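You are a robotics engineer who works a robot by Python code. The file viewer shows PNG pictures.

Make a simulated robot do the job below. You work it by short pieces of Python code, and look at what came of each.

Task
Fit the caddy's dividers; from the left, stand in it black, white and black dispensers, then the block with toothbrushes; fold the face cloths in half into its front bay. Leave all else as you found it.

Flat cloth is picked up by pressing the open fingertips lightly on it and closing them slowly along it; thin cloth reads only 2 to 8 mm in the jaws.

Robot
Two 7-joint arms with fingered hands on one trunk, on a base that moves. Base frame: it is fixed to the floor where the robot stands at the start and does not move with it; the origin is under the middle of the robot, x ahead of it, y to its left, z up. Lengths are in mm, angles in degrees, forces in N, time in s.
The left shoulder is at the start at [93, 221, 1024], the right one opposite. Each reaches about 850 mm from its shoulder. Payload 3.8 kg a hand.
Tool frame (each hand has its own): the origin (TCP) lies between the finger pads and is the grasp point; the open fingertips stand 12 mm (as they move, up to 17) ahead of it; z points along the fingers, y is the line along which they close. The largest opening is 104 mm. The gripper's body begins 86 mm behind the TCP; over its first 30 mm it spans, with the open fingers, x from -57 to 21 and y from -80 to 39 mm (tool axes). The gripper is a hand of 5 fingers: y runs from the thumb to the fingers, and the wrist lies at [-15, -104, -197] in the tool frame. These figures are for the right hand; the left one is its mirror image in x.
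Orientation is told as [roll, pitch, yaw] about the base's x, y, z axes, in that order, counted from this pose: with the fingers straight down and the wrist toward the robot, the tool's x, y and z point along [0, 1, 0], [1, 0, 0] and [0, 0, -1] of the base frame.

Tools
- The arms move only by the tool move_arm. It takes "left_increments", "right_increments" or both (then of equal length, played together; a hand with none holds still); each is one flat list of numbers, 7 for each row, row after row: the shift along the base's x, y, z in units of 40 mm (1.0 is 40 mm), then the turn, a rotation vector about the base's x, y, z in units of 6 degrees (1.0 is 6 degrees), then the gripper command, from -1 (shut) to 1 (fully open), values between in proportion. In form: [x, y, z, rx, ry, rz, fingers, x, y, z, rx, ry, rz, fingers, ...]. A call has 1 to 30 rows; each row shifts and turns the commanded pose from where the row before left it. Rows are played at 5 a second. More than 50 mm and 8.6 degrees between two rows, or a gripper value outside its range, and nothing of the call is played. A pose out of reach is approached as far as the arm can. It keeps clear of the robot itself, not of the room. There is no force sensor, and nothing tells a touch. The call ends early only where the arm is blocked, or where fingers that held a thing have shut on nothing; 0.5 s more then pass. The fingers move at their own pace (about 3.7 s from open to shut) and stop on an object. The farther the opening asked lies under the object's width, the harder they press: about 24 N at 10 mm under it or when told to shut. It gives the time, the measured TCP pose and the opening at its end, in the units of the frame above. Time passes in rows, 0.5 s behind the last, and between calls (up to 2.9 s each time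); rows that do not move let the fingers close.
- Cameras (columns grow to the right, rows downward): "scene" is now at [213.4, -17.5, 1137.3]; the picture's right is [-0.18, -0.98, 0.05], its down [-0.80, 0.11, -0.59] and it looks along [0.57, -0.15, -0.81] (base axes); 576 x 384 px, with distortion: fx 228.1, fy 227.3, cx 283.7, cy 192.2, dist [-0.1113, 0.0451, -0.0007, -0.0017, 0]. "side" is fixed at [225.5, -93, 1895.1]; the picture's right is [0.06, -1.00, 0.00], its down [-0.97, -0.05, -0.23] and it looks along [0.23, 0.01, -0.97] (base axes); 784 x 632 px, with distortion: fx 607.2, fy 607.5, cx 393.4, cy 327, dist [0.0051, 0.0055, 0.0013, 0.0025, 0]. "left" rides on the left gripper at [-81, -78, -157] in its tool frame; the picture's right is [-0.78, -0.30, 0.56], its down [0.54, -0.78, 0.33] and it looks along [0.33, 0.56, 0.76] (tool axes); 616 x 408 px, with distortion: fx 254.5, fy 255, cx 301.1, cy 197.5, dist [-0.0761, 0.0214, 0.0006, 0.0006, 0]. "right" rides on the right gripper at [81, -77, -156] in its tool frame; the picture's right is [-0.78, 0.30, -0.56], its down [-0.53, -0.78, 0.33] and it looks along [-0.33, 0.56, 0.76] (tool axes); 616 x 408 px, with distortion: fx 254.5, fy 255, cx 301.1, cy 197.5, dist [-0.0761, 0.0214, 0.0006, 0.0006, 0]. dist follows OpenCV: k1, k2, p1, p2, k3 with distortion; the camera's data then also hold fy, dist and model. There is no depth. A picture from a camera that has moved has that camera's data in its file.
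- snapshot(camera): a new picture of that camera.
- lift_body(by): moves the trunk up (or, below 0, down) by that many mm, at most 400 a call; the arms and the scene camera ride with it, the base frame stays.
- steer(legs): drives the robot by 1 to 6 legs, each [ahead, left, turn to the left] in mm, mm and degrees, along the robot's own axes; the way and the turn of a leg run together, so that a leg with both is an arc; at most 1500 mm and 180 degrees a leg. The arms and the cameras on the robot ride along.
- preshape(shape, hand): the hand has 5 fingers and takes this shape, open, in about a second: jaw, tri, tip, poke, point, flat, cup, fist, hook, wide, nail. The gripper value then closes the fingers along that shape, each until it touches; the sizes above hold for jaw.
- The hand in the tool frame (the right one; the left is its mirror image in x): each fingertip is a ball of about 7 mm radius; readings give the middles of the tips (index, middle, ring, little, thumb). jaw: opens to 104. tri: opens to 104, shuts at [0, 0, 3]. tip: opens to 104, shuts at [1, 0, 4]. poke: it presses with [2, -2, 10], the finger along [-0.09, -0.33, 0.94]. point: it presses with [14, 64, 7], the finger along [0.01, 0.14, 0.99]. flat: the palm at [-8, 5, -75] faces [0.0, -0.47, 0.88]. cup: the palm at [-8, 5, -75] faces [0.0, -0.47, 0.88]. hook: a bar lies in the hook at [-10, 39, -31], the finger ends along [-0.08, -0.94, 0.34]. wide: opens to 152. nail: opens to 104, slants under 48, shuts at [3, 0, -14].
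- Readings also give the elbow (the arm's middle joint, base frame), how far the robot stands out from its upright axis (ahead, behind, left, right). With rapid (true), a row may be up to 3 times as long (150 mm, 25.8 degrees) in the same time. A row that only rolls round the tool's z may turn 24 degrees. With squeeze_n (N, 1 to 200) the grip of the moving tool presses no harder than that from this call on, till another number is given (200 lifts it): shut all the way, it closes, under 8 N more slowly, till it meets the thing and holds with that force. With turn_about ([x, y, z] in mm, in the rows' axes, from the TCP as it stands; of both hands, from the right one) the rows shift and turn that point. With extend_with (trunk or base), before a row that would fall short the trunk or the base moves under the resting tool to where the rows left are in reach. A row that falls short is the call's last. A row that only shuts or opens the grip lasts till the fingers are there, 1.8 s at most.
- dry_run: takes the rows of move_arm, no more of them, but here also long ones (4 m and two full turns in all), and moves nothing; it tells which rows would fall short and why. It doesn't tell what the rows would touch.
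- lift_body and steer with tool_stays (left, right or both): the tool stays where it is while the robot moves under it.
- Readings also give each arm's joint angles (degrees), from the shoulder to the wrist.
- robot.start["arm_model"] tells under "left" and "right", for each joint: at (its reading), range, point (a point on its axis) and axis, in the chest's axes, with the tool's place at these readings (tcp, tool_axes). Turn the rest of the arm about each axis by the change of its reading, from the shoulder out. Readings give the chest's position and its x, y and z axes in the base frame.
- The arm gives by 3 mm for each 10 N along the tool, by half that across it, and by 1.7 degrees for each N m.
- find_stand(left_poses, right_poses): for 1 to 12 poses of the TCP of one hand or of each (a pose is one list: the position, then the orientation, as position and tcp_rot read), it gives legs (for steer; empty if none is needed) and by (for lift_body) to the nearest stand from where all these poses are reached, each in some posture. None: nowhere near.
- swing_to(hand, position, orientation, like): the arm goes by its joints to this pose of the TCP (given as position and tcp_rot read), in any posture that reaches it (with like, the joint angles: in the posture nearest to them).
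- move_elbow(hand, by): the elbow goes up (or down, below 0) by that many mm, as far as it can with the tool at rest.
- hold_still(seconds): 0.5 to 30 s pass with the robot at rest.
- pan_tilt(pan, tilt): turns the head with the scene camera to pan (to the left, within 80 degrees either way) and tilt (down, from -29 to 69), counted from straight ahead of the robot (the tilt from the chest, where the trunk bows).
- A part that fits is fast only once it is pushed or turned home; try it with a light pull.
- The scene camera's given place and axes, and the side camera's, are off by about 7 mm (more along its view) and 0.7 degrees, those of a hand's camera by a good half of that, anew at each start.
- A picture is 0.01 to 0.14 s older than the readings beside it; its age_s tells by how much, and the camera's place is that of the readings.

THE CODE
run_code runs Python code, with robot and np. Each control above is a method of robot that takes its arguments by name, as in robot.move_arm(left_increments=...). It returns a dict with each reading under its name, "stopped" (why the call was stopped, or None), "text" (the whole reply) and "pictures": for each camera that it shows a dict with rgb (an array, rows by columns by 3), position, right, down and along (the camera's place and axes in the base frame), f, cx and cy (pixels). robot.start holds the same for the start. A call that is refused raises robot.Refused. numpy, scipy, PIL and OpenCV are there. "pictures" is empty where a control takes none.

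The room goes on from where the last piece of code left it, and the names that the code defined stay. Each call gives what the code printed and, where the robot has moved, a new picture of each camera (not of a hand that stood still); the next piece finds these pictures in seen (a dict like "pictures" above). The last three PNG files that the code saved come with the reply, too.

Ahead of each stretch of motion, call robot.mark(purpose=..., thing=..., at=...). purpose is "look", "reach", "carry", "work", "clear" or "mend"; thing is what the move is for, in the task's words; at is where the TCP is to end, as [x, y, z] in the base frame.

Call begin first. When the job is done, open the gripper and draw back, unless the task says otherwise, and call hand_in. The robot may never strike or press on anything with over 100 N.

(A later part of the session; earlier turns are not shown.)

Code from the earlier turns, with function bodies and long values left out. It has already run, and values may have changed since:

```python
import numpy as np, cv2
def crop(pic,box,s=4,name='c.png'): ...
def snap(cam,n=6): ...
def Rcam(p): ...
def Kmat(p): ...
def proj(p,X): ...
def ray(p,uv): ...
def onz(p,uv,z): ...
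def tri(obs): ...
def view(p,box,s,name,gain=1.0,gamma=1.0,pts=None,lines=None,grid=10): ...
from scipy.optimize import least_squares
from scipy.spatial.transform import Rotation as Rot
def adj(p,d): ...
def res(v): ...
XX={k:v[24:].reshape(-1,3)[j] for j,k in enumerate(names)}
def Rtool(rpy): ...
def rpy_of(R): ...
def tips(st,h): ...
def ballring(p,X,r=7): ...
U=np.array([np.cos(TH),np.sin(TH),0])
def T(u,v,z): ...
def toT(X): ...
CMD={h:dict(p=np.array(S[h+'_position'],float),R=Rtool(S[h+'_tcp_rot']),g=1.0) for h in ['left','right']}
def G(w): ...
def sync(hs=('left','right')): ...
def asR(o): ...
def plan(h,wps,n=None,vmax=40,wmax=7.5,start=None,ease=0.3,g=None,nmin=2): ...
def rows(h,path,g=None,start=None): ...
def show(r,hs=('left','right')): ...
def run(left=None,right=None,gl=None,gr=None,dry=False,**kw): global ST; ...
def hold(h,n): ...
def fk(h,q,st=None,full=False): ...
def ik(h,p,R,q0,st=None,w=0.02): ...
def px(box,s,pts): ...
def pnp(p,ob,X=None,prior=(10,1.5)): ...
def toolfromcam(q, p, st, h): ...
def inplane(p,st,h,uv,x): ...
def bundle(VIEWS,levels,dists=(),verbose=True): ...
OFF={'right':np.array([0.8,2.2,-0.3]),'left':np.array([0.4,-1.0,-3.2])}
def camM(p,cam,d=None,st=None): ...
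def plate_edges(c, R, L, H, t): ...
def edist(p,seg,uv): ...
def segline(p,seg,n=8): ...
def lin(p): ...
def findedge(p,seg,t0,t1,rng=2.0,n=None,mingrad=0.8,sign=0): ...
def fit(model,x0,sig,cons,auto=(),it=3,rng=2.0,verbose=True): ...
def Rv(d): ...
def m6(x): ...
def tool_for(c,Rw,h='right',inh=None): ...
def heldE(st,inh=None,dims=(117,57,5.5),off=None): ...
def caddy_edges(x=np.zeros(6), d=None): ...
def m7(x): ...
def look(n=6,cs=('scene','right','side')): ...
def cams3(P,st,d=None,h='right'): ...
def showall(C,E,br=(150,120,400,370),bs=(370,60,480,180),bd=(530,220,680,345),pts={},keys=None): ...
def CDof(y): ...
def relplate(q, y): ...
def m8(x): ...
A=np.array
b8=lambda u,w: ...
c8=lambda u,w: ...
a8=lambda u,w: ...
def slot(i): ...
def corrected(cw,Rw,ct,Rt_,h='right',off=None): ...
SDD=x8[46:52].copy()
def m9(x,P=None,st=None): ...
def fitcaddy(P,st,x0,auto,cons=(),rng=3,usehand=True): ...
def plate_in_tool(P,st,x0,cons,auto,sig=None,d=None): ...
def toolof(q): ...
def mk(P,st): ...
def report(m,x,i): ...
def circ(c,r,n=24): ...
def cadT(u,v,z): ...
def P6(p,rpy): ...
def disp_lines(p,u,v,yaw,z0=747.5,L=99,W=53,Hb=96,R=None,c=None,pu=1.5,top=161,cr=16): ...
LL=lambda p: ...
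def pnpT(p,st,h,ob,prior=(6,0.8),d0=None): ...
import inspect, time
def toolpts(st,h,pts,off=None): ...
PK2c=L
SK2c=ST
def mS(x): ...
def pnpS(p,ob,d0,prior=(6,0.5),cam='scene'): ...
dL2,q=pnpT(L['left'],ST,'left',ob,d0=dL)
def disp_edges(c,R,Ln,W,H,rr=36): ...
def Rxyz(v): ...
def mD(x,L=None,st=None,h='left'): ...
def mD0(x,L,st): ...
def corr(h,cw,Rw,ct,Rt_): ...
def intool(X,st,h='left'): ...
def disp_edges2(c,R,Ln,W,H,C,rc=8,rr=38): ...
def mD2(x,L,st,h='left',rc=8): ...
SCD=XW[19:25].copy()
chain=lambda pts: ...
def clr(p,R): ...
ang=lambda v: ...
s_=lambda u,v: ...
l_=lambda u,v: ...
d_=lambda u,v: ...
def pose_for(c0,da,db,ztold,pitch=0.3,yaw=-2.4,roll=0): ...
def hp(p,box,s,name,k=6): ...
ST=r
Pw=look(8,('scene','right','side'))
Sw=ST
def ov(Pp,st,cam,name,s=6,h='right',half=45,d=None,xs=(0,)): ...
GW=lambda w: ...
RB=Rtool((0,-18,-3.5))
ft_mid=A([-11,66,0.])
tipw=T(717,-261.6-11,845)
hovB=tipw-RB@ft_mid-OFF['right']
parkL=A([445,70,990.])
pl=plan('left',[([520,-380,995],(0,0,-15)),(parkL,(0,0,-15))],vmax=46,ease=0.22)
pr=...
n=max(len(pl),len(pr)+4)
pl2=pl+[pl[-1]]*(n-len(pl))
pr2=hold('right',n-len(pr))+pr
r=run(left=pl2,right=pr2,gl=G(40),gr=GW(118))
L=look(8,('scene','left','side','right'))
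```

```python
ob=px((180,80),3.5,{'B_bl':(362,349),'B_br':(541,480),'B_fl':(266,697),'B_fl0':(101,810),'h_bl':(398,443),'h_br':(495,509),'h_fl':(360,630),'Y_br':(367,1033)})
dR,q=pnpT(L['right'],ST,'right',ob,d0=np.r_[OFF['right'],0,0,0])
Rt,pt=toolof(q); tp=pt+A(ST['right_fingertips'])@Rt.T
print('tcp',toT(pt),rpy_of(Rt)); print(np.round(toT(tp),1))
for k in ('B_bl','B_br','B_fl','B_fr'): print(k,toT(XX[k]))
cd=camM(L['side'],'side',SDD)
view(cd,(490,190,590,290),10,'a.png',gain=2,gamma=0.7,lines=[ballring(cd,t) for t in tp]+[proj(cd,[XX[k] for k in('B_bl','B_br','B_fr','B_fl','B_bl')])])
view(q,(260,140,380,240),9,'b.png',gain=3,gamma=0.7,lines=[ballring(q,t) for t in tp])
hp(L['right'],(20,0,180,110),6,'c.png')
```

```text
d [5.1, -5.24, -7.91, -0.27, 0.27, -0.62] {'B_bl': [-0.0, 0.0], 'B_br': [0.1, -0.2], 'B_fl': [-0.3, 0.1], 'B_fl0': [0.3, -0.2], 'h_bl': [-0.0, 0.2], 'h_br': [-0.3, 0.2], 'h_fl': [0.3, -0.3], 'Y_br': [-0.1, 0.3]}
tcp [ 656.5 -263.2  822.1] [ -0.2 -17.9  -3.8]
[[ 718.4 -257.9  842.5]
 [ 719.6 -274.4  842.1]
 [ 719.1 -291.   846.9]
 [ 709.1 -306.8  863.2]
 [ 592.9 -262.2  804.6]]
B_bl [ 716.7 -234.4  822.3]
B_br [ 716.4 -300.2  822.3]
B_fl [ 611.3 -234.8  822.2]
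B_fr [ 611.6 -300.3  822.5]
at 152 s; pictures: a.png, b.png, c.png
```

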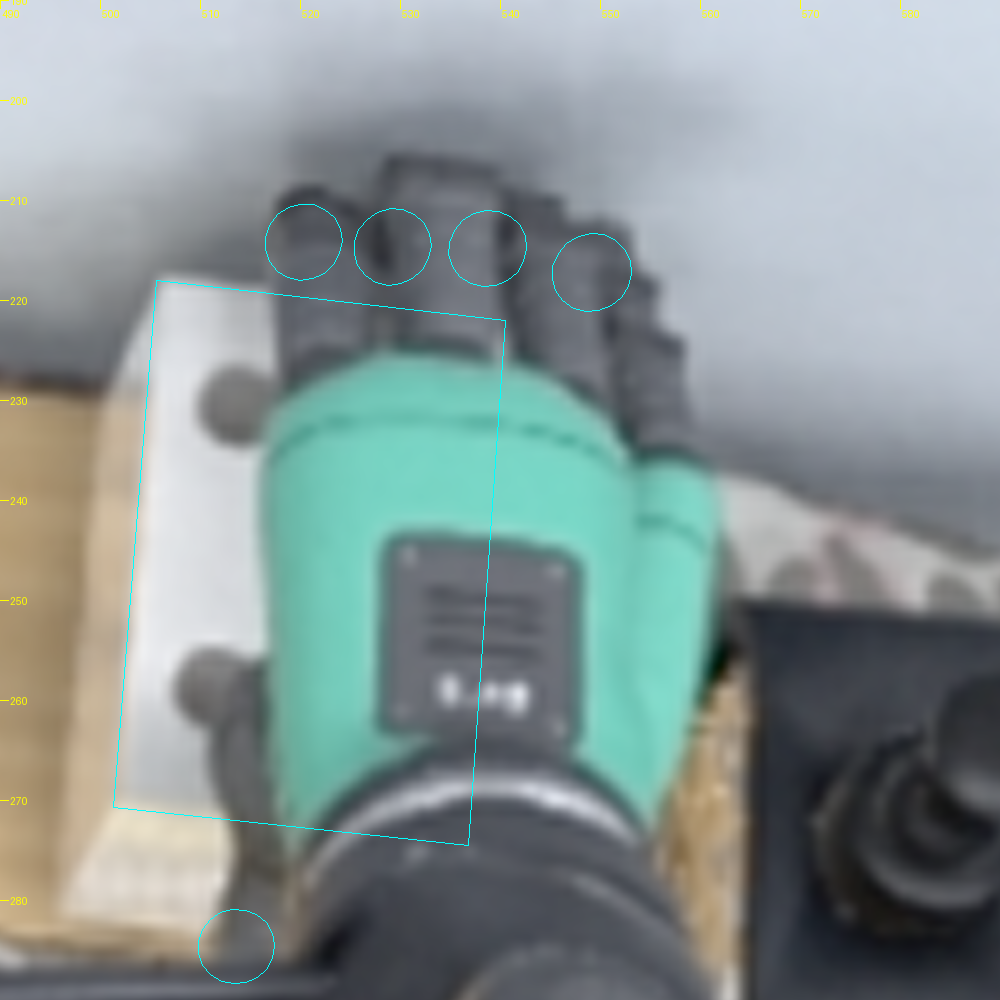

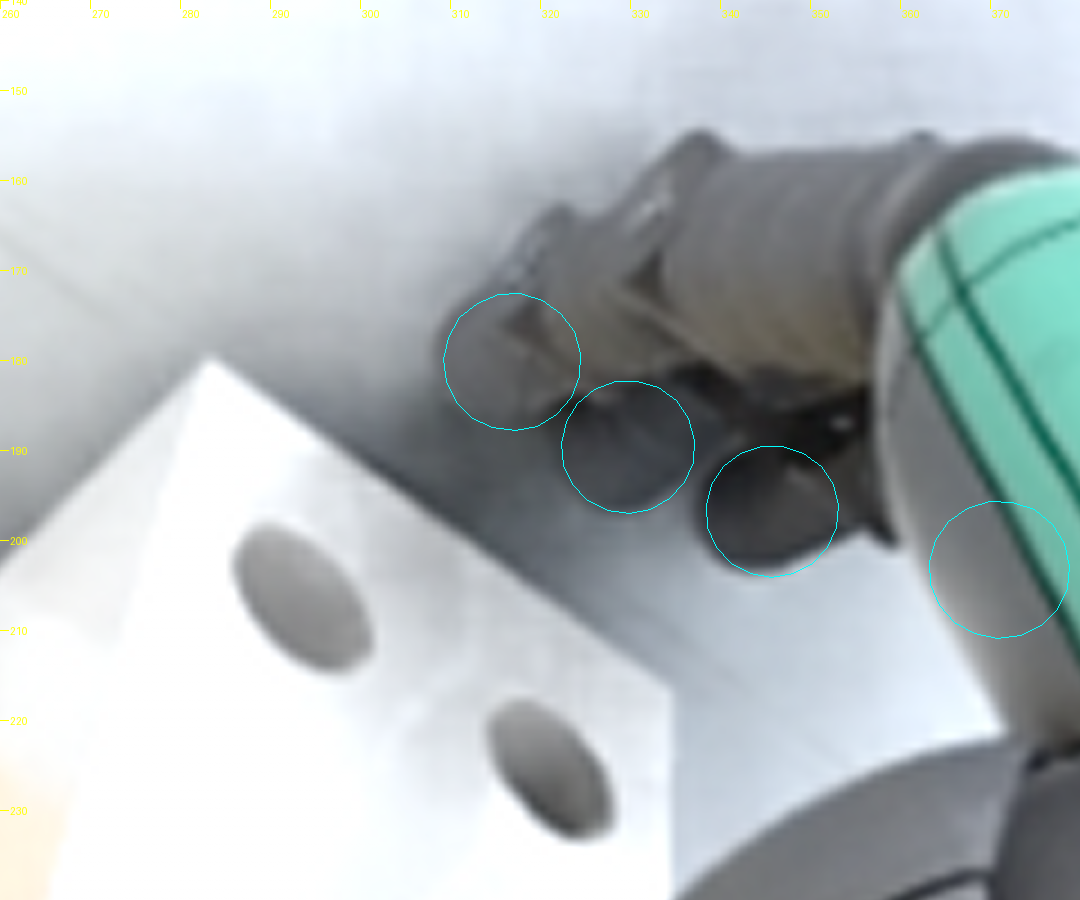

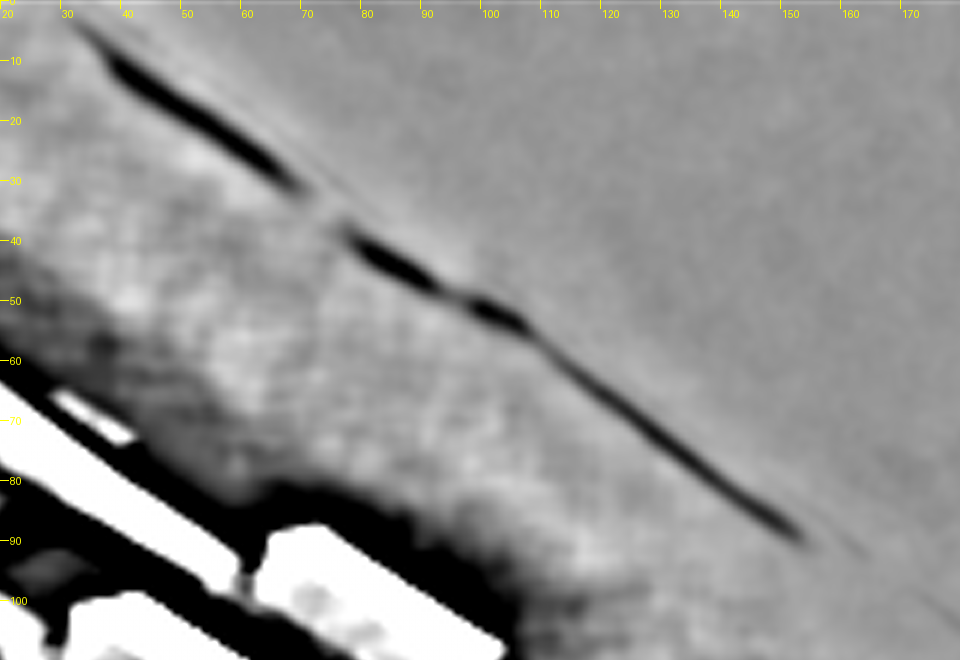

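```python
for z in (850,860,870,880,890,900): print(z,np.round(toT(onz(cd,(533,205.9),z)),1), np.round(Rt.T@(onz(cd,(533,205.9),z)-pt),1),'idx',np.round(toT(onz(cd,(521.5,208.8),z)),1))
view(cd,(510,195,565,240),20,'a.png',gain=3,gamma=0.8,grid=5)
for k,uv,z in (('A',(37.5,10),807.3),('D',(153.5,89.7),809.5)): print(k,toT(onz(q,uv,z)), toT(tri([(q,uv),(camM(PK2c['left'],'left',dL2,SK2c),{'A':(324.5,141.7),'D':(371.5,101.3)}[k])])[0]))
# index joints seen from the hand camera, assuming they lie in the plane x=13 (its side face)
for nm,uv in (('dip top',(322.5,162.7)),('pip top',(338,154.3))):
    d=Rt.T@ray(q,uv); o=Rt.T@(q['position']-pt)
    for xx in (11,14): X=o+d*(xx-o[0])/d[0]; print(nm,xx,np.round(X,1),np.round(toT(pt+Rt@X),1))
```

```text
850 [ 734.2 -278.6  850. ] [-15.1  82.6  -2.7] idx [ 725.9 -258.   850. ]
860 [ 729.4 -276.7  860. ] [-13.2  81.  -13.7] idx [ 721.2 -256.3  860. ]
870 [ 724.6 -274.8  870. ] [-11.4  79.5 -24.7] idx [ 716.5 -254.6  870. ]
880 [ 719.8 -272.9  880. ] [ -9.6  78.  -35.7] idx [ 711.7 -252.9  880. ]
890 [ 715. -271.  890.] [ -7.7  76.5 -46.7] idx [ 707.  -251.2  890. ]
900 [ 710.2 -269.1  900. ] [ -5.9  74.9 -57.7] idx [ 702.2 -249.5  900. ]
A [730.4  -7.4 807.3] [735.9  -3.3 804. ]
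D [ 730.9 -100.4  809.5] [ 732.7 -100.   808.6]
dip top 11 [11.  77.9 -9.9] [ 727.8 -252.5  855.3]
dip top 14 [ 14.   71.4 -16.1] [ 719.7 -249.5  859.2]
pip top 11 [ 11.   74.  -32.3] [ 717.1 -252.4  875.5]
pip top 14 [ 14.   67.6 -37.6] [ 709.4 -249.3  878.6]
at 152 s; pictures: a.png
```

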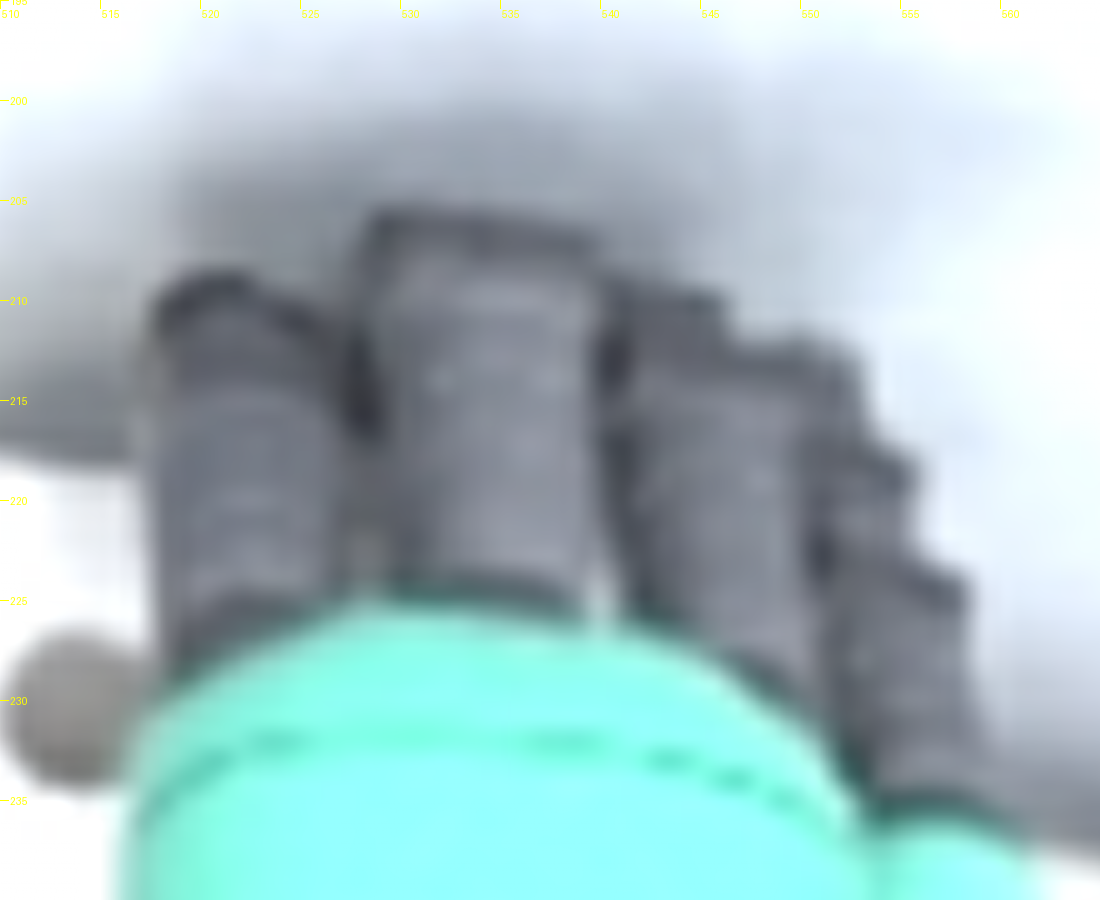

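```python
ftm=A(ST['right_fingertips'][1])
# true pose = (pt,Rt) at the commanded (CMD); keep this correction
DR=Rt@CMD['right']['R'].T; OFF['right']=pt-CMD['right']['p']; print(OFF['right'])
def fpose(u,v,z,tilt,ft=None):
    Rtrue=Rtool((0,-tilt,-3.5)); p=T(u,v,z)-Rtrue@(ftm if ft is None else ft)
    return p-OFF['right'],DR.T@Rtrue
w0=fpose(722.6,-273,833,20); w1=fpose(722.6,-273,825,20)
print(w0[0],w1[0],rpy_of(w1[1]))
r=run(right=plan('right',[w0,w1],n=4))
L=look(4,('right',))
view(L['right'],(230,140,380,290),7,'a.png',gain=2.5,gamma=0.7)
```

```text
[ 5.2 -5.8 -8.5]
[ 637.8 -296.2  819.2] [ 637.8 -296.2  811.2] [  0.2 -20.1  -3.2]
t 153.6 stopped None base [13.3, -320.8, 0.4] chest [70.1, -322.9, 1035.9]
right [638.0, -296.8, 811.4] [0.4, -19.9, -3.4] w 119.3 err [ 0.2 -0.6  0.2] q [80.4, 18.9, -72.6, 101.3, 11.0, -87.8, 74.4] elb [368.1, -611.1, 904.1]
at 154 s; pictures: scene, right, side, a.png
```

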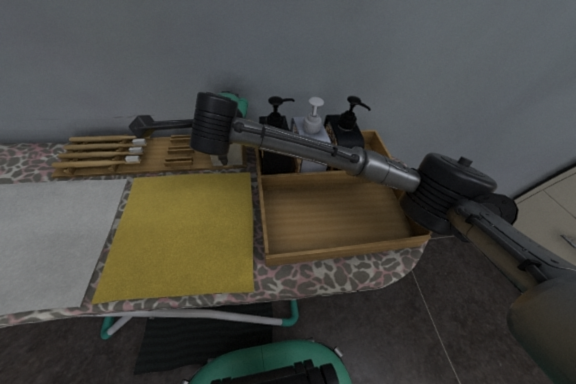

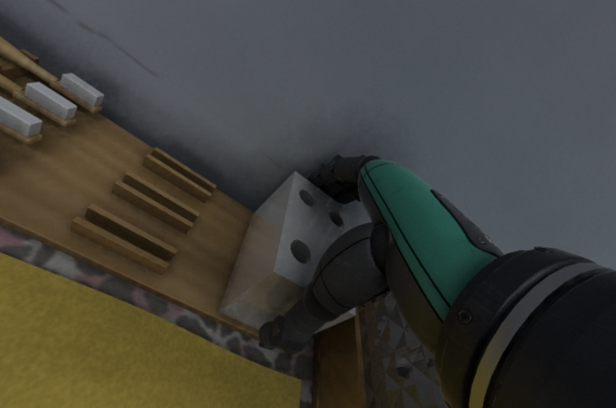

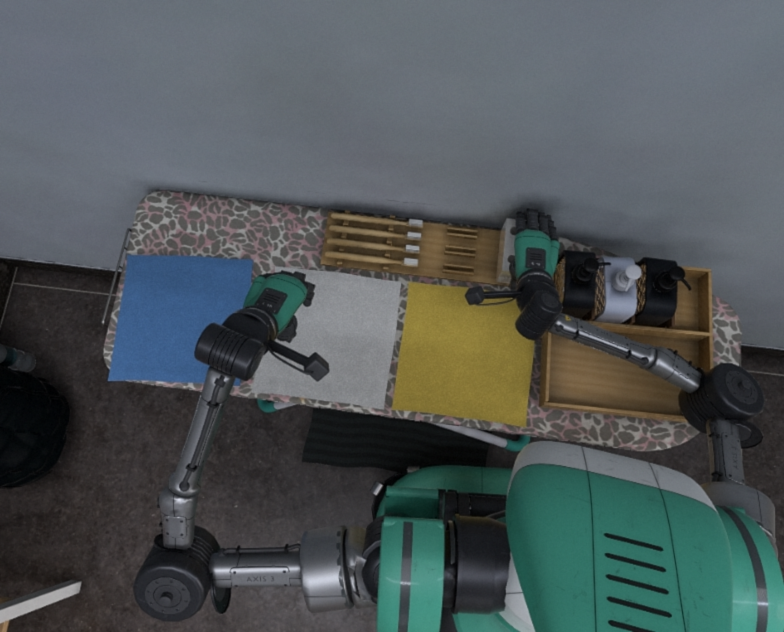

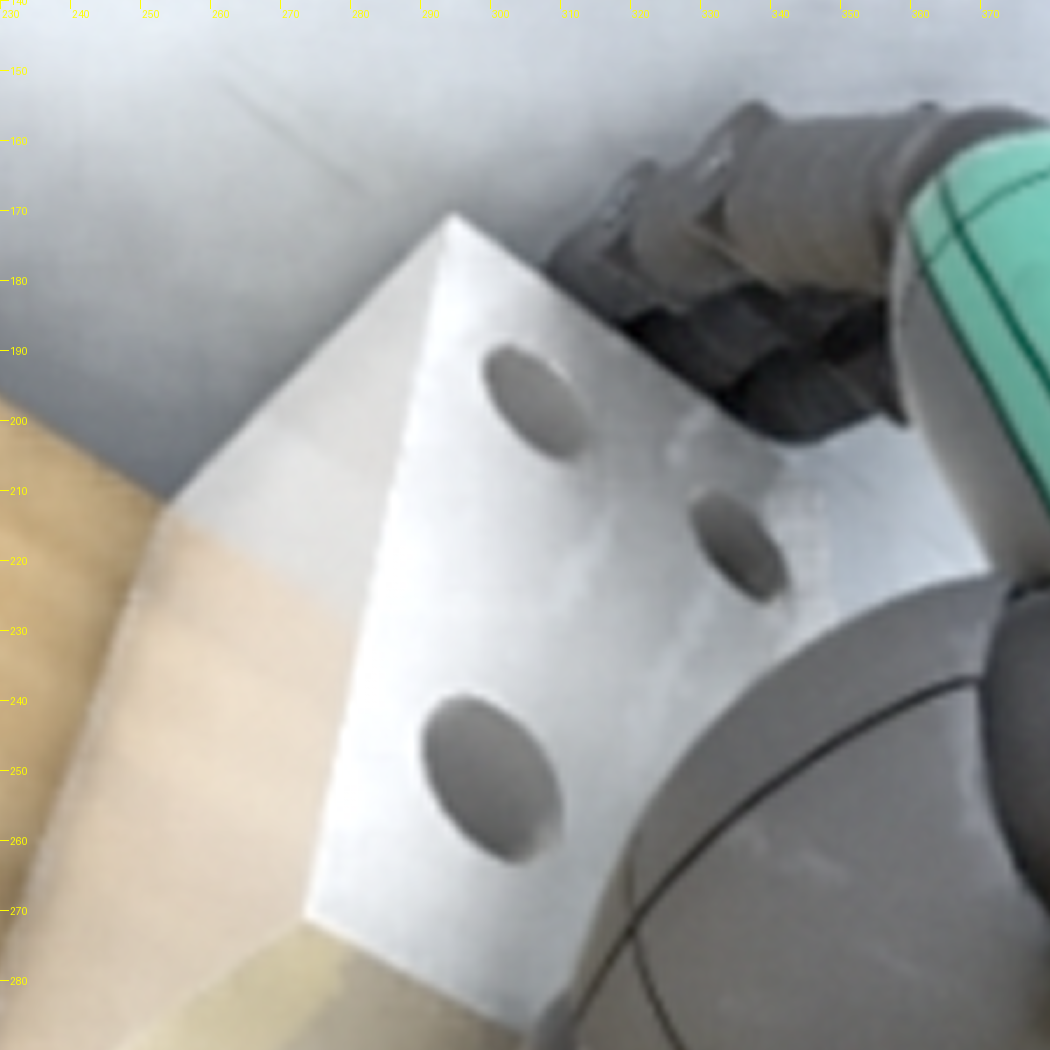

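```python
PB2=L; SB2=ST
ob=px((230,140),7,{'B_bl':(453,211),'B_fl':(305,918),'h_bl':(534,402),'h_br':(741,547),'h_fl':(493,779)})
d_b,q=pnpT(L['right'],ST,'right',ob,d0=dR,prior=(3,0.15))
Rt2,pt2=toolof(q); tp=pt2+A(ST['right_fingertips'])@Rt2.T
print('tcp',toT(pt2),rpy_of(Rt2)); print(np.round(toT(tp),1)); print(ST['right_fingertips'])
```

```text
d [5.58, -6.07, -8.63, -0.26, 0.28, -0.6] {'B_bl': [-0.2, -0.1], 'B_fl': [0.1, 0.0], 'h_bl': [0.6, 0.2], 'h_br': [-0.5, -0.2], 'h_fl': [0.0, 0.1]}
tcp [ 661.3 -263.5  802.2] [  0.1 -19.6  -3.8]
[[ 722.5 -258.3  824.6]
 [ 723.7 -274.8  824.1]
 [ 723.1 -291.4  828.8]
 [ 712.6 -307.3  844.7]
 [ 598.3 -262.5  782.8]]
[[5.6, 65.1, -0.5], [-10.9, 66.2, 0.3], [-27.5, 67.3, -4.3], [-43.4, 62.8, -22.8], [0.7, -65.9, -2.9]]
at 154 s; pictures: none, as the robot has not moved
```

```python
OFF['right']=pt2-CMD['right']['p']
robot.mark(purpose='reach',thing='toothbrush block',at=[float(x) for x in fpose(713,-273.5,813,0)[0]])
w=[fpose(718,-274,822.5,18),fpose(714,-273.5,819,10),fpose(713.5,-273.5,813,0)]
p=plan('right',w,wmax=4.5)
print(len(p))
r=run(right=p)
L=look(4,('right','side')); PB3=L; SB3=ST
view(L['right'],(200,120,420,380),4,'a.png',gain=2.2,gamma=0.7)
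view(L['side'],(470,190,610,330),7,'b.png',gain=2,gamma=0.7)
```

```text
7
t 155.4 stopped None base [13.2, -320.8, 0.4] chest [70.2, -322.9, 1035.9]
right [624.1, -295.0, 822.9] [0.2, -0.3, -3.2] w 119.3 err [ 0.2 -0.6  0.6] q [83.2, 13.6, -63.2, 92.1, 30.8, -95.4, 64.0] elb [379.9, -585.8, 918.9]
at 155 s; pictures: scene, right, side, a.png, b.png
```

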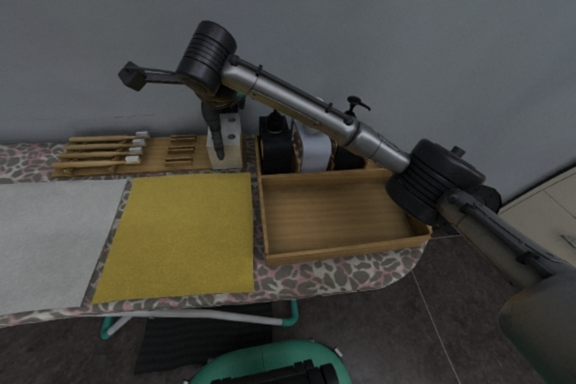

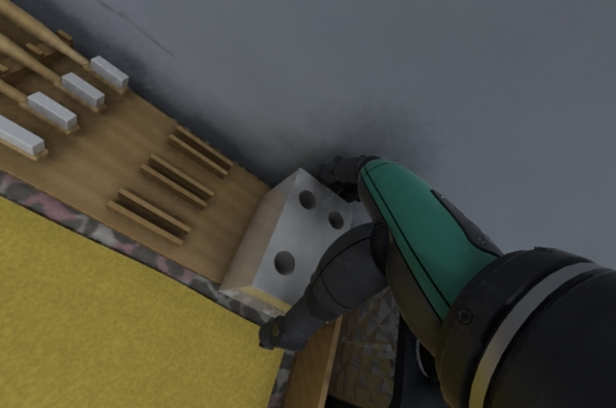

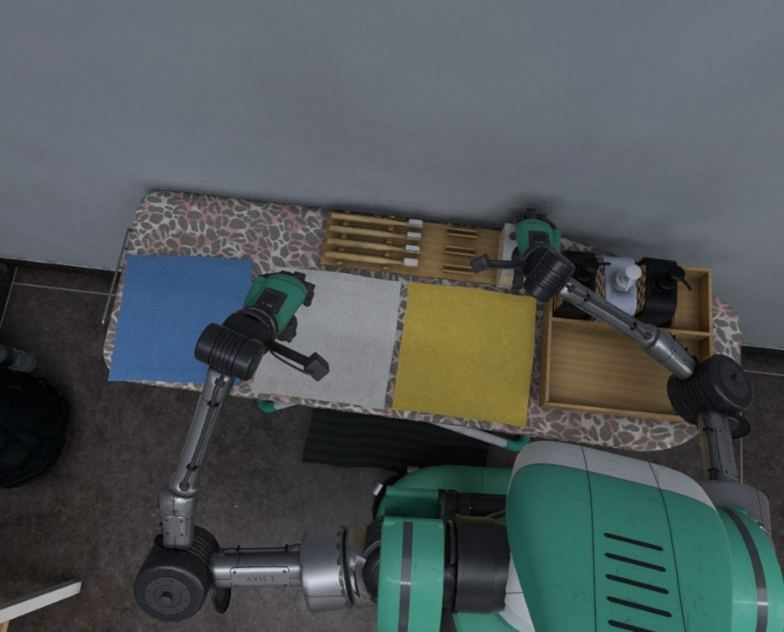

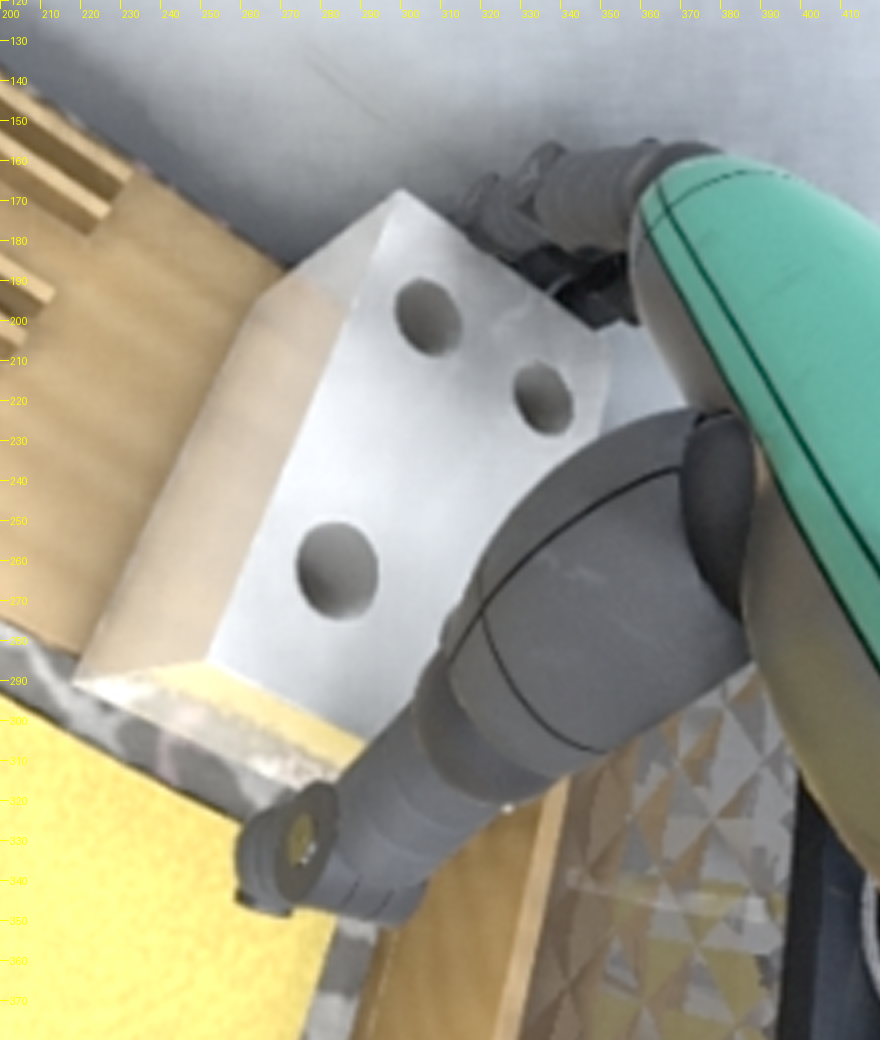

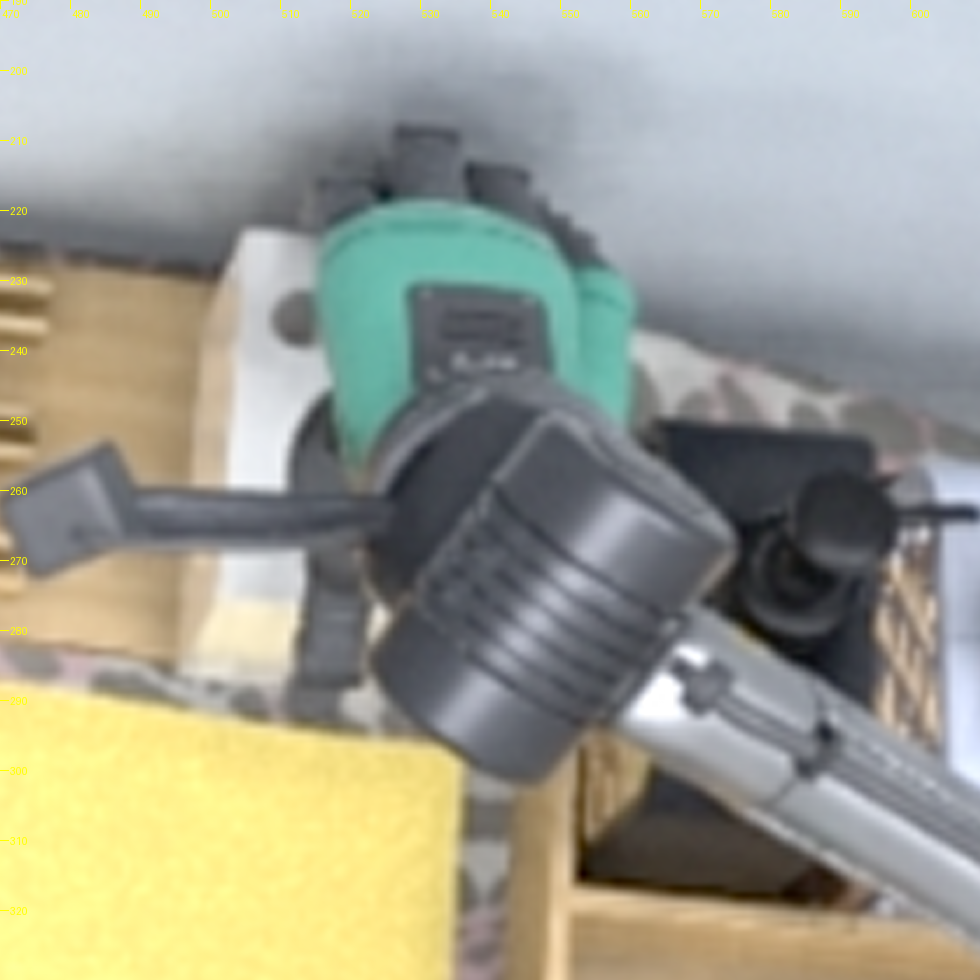

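```python
p0=CMD['right']['p'].copy(); R0=CMD['right']['R']
p=[(p0+1.5*U,R0),(p0+4*U,R0),(p0+4*U,R0)]
r=run(right=p,gr=GW(90),squeeze_n=200); print(r['right_fingertips'])
L=look(6,('right','side','scene')); PB4=L; SB4=ST
view(L['right'],(200,120,420,380),4,'a.png',gain=2.2,gamma=0.7)
```

```text
t 156.5 stopped None base [13.2, -320.8, 0.4] chest [70.2, -322.8, 1035.9]
right [627.1, -294.9, 822.9] [0.1, -0.3, -3.1] w 99.7 err [-0.8 -0.3  0.6] q [83.3, 13.4, -63.2, 91.4, 30.8, -95.0, 63.7] elb [379.9, -585.0, 920.0]
[[5.8, 61.6, 0.0], [-12.4, 60.5, 3.0], [-28.1, 59.8, 0.2], [-43.1, 55.3, -18.4], [0.9, -53.8, 1.8]]
at 156 s; pictures: scene, right, side, a.png
```

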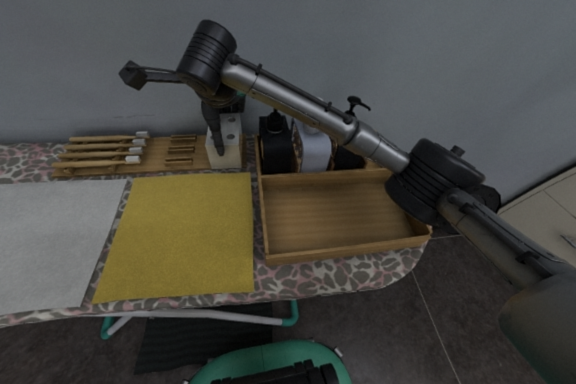

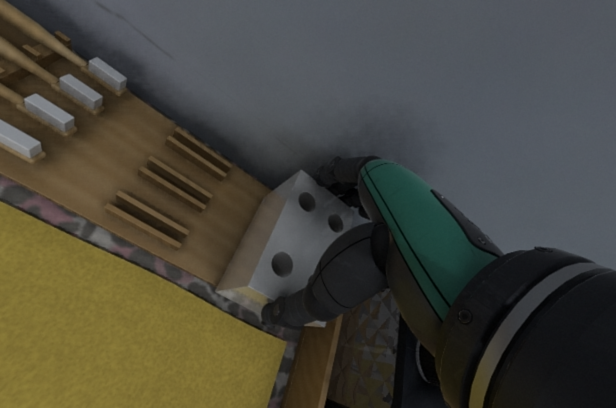

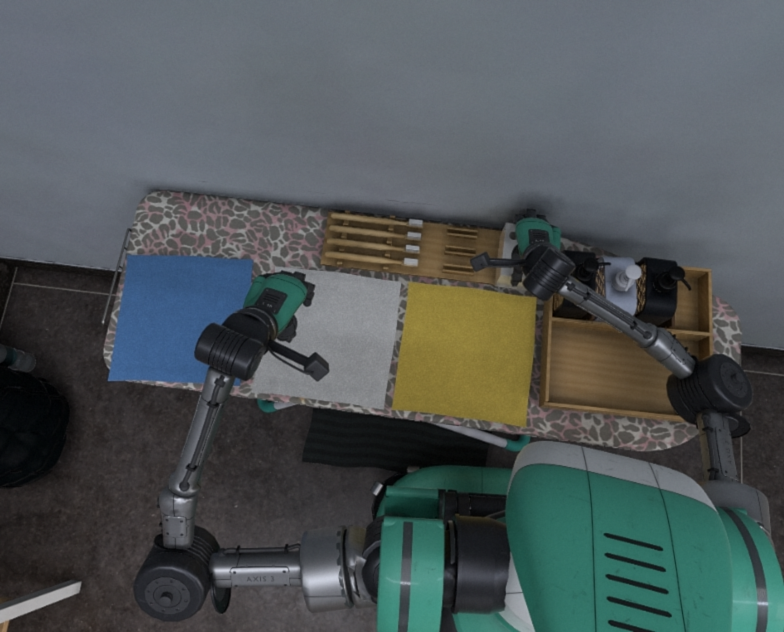

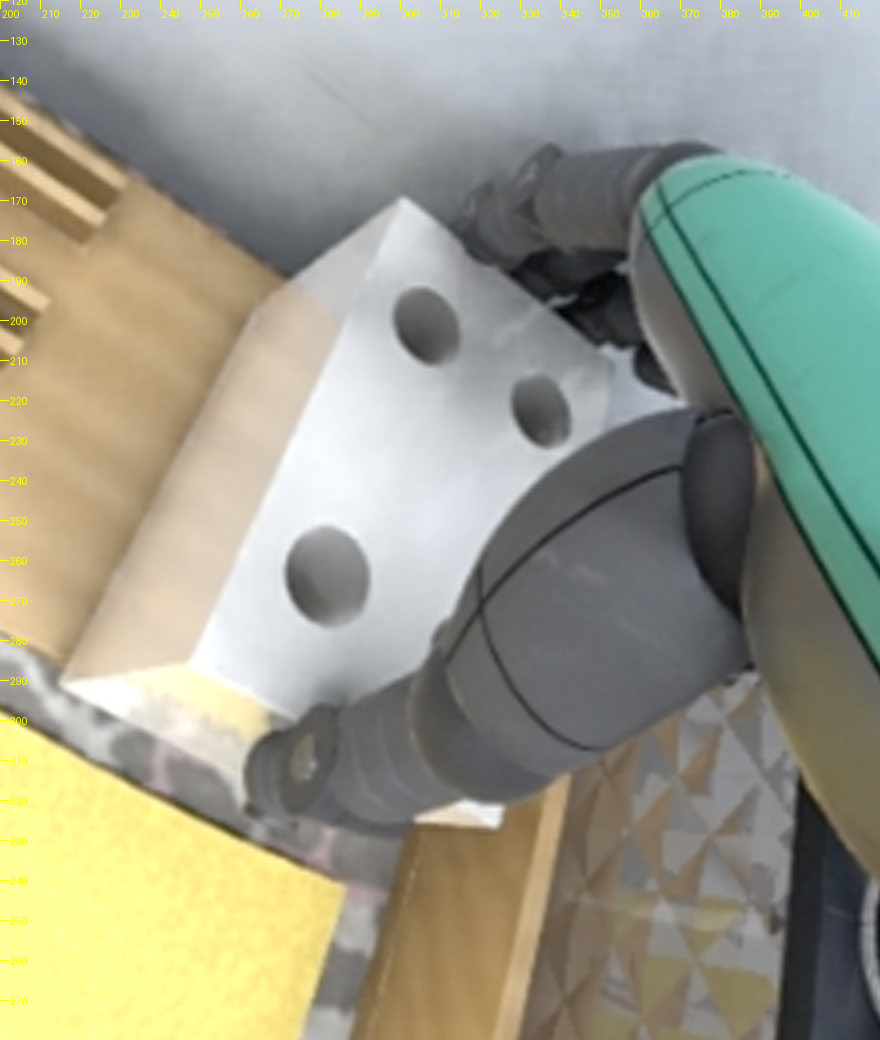

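```python
cB0=np.mean([XX[k] for k in('B_bl','B_br','B_fl','B_fr')],0); RT0=Rv([0,0,-3.5])
BM={k:RT0.T@(XX[k]-cB0) for k in('B_bl','B_br','B_fl','B_fr','B_fl0','B_fr0','h_bl','h_br','h_fl','h_fr')}
print({k:np.round(v,1).tolist() for k,v in BM.items()})
def blockpose(q,ob,c0,R0,prior=(10,3)):
    ks=list(ob); X=A([BM[k] for k in ks]); B=A([ob[k] for k in ks])
    f=lambda x: np.r_[((proj(q,c0+x[:3]+X@(Rv(x[3:])@R0).T)-B)/0.4).ravel(),x[:3]/prior[0],x[3:]/prior[1]]
    s=least_squares(f,np.zeros(6),loss='soft_l1'); c=c0+s.x[:3]; R=Rv(s.x[3:])@R0
    print('res',{k:np.round(e,1).tolist() for k,e in zip(ks,proj(q,c+X@R.T)-B)}); return c,R
eul=lambda R: np.round(Rot.from_matrix(R).as_euler('xyz',degrees=True),2)
q=camM(PB4['right'],'right',d_b,SB4); Rt,pt=toolof(q)
ob=px((200,120),4,{'B_bl':(404,197),'B_fl':(190,661),'B_fl0':(60,681),'h_bl':(426,326),'h_br':(541,411),'h_fl':(328,576),'B_fr':(502,828)})
c,R=blockpose(q,ob,cB0-10*U,RT0); print(toT(c),eul(R))
INB=dict(c=Rt.T@(c-pt),R=Rt.T@R); print(INB['c'],eul(Rtool((0,0,0))@INB['R']))
```

```text
{'B_bl': [52.7, 33.0, -0.1], 'B_br': [52.4, -32.8, 0.0], 'B_fl': [-52.7, 32.7, -0.1], 'B_fr': [-52.4, -32.8, 0.2], 'B_fl0': [-52.6, 32.7, -68.3], 'B_fr0': [-51.7, -33.1, -70.6], 'h_bl': [28.1, 16.4, -0.1], 'h_br': [28.2, -16.0, -0.1], 'h_fl': [-28.6, 16.3, -0.1], 'h_fr': [-28.3, -16.0, -0.1]}
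res {'B_bl': [0.0, -0.2], 'B_fl': [0.0, 0.2], 'B_fl0': [0.0, 1.2], 'h_bl': [0.4, 0.2], 'h_br': [0.1, -0.0], 'h_fl': [0.0, -0.3], 'B_fr': [-0.7, -0.3]}
[ 654.9 -267.   821.6] [-0.5  0.3 -5.2]
[-4.8  4.6 -7.8] [-0.1  0.3 -4.7]
at 156 s; pictures: none, as the robot has not moved
```

```python
OFF['right']=A([6,-6,-8.])
def btool(c,R): 
    Rt=R@INB['R'].T; return A(c)-Rt@INB['c']-OFF['right'],DR.T@Rt
hv=btool([569.6,-628.5,822.7+70],Rxyz([0,0,-2.4])); print(hv[0],rpy_of(hv[1]))
p0=CMD['right']['p'].copy()
robot.mark(purpose='carry',thing='toothbrush block',at=[float(hv[0][0]),float(hv[0][1]),823.])
p=plan('right',[(p0+[-4,0,35],None),(p0+[-25,2,150],None),([585,-345,1012],None),([562,-590,1012],hv[1]),(hv[0]+[0,-8,75],None),(hv[0],None)],vmax=40,ease=0.22)
print(len(p)); print(np.round([x[0] for x in p]).tolist())
r=run(right=p,dry=True)
```

```text
[ 559.1 -617.6  892.9] [ 0.3 -0.4  2.6]
20
[[627.0, -295.0, 827.0], [626.0, -295.0, 840.0], [623.0, -295.0, 861.0], [619.0, -294.0, 893.0], [612.0, -293.0, 933.0], [604.0, -293.0, 968.0], [594.0, -310.0, 997.0], [585.0, -347.0, 1012.0], [579.0, -383.0, 1012.0], [575.0, -423.0, 1012.0], [571.0, -465.0, 1012.0], [568.0, -506.0, 1012.0], [565.0, -545.0, 1012.0], [563.0, -579.0, 1012.0], [560.0, -610.0, 1000.0], [559.0, -626.0, 963.0], [559.0, -625.0, 934.0], [559.0, -622.0, 912.0], [559.0, -619.0, 898.0], [559.0, -618.0, 893.0]]
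every row is in reach
right fingertips at the last pose, as now bent (base frame): [[620.0, -613.0, 894.0], [619.0, -631.0, 891.0], [619.0, -647.0, 894.0], [613.0, -662.0, 911.0], [505.0, -617.0, 891.0]]
at 156 s; pictures: scene, side
```

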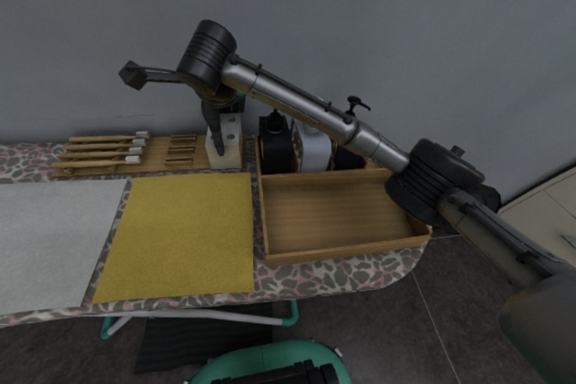

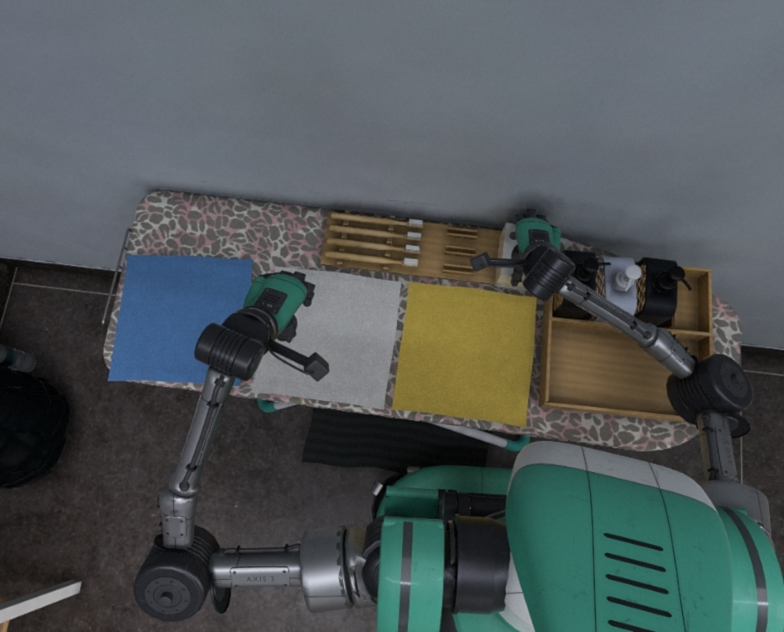

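```python
print(rpy_of(Rt),pt,SB4['right_tcp_rot'],SB4['right_position'],d_b)
print(np.round(Rtool((0,0,0)),3)); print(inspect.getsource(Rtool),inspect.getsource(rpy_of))
print(eul(R),eul(Rtool((0,0,0))@Rt.T),eul(Rtool((0,0,0))@INB['R']),eul(DR))
print(rpy_of(toolof(camM(PB4['right'],'right',None,SB4))[0]),rpy_of(toolof(camM(PB3['right'],'right',None,SB3))[0]),rpy_of(toolof(camM(PB2['right'],'right',None,SB2))[0]))
```

```text
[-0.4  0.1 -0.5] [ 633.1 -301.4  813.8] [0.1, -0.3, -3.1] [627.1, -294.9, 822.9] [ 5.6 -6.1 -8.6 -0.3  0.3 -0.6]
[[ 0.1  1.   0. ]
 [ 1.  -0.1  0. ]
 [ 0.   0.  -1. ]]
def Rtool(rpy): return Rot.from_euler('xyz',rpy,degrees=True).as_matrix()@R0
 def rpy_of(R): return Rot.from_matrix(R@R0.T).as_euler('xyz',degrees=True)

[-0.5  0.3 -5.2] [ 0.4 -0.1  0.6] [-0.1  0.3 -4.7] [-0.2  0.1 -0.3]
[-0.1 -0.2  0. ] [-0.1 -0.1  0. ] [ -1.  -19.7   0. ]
at 156 s; pictures: none, as the robot has not moved
```

```python
R0=A([[0,1,0],[1,0,0],[0,0,-1.]])
print(rpy_of(Rt),rpy_of(hv[1]),rpy_of(CMD['right']['R']),rpy_of(CMD['left']['R']))
assert abs(rpy_of(hv[1])[2]+0.5)<1
r=run(right=p); print(r['right_fingertips'])
L=look(8,('right','side','scene')); PB5=L; SB5=ST
view(L['right'],(160,120,440,400),3.8,'a.png',gain=2.2,gamma=0.7)
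view(L['scene'],(300,60,450,210),7,'b.png',gain=2,gamma=0.7)
view(L['side'],(640,220,780,360),7,'c.png',gain=2,gamma=0.7)
```

```text
[-0.2 -0.1 -3.7] [ 0.5 -0.6 -0.5] [ 0.2 -0.1 -3.2] [  0.   0. -15.]
t 161.0 stopped None base [13.3, -320.8, 0.4] chest [70.2, -323.2, 1036.2]
right [558.9, -618.5, 893.6] [0.5, -0.4, -0.6] w 103.4 err [-0.2 -0.9  0.7] q [90.3, 78.2, -60.4, 120.2, 69.1, -74.8, 43.0] elb [195.0, -824.0, 1014.1]
[[5.5, 61.5, 1.2], [-10.9, 58.3, 3.4], [-28.5, 58.2, 0.1], [-43.4, 52.1, -15.9], [-0.6, -58.7, 1.6]]
at 161 s; pictures: scene, right, side, a.png, b.png, c.png
```

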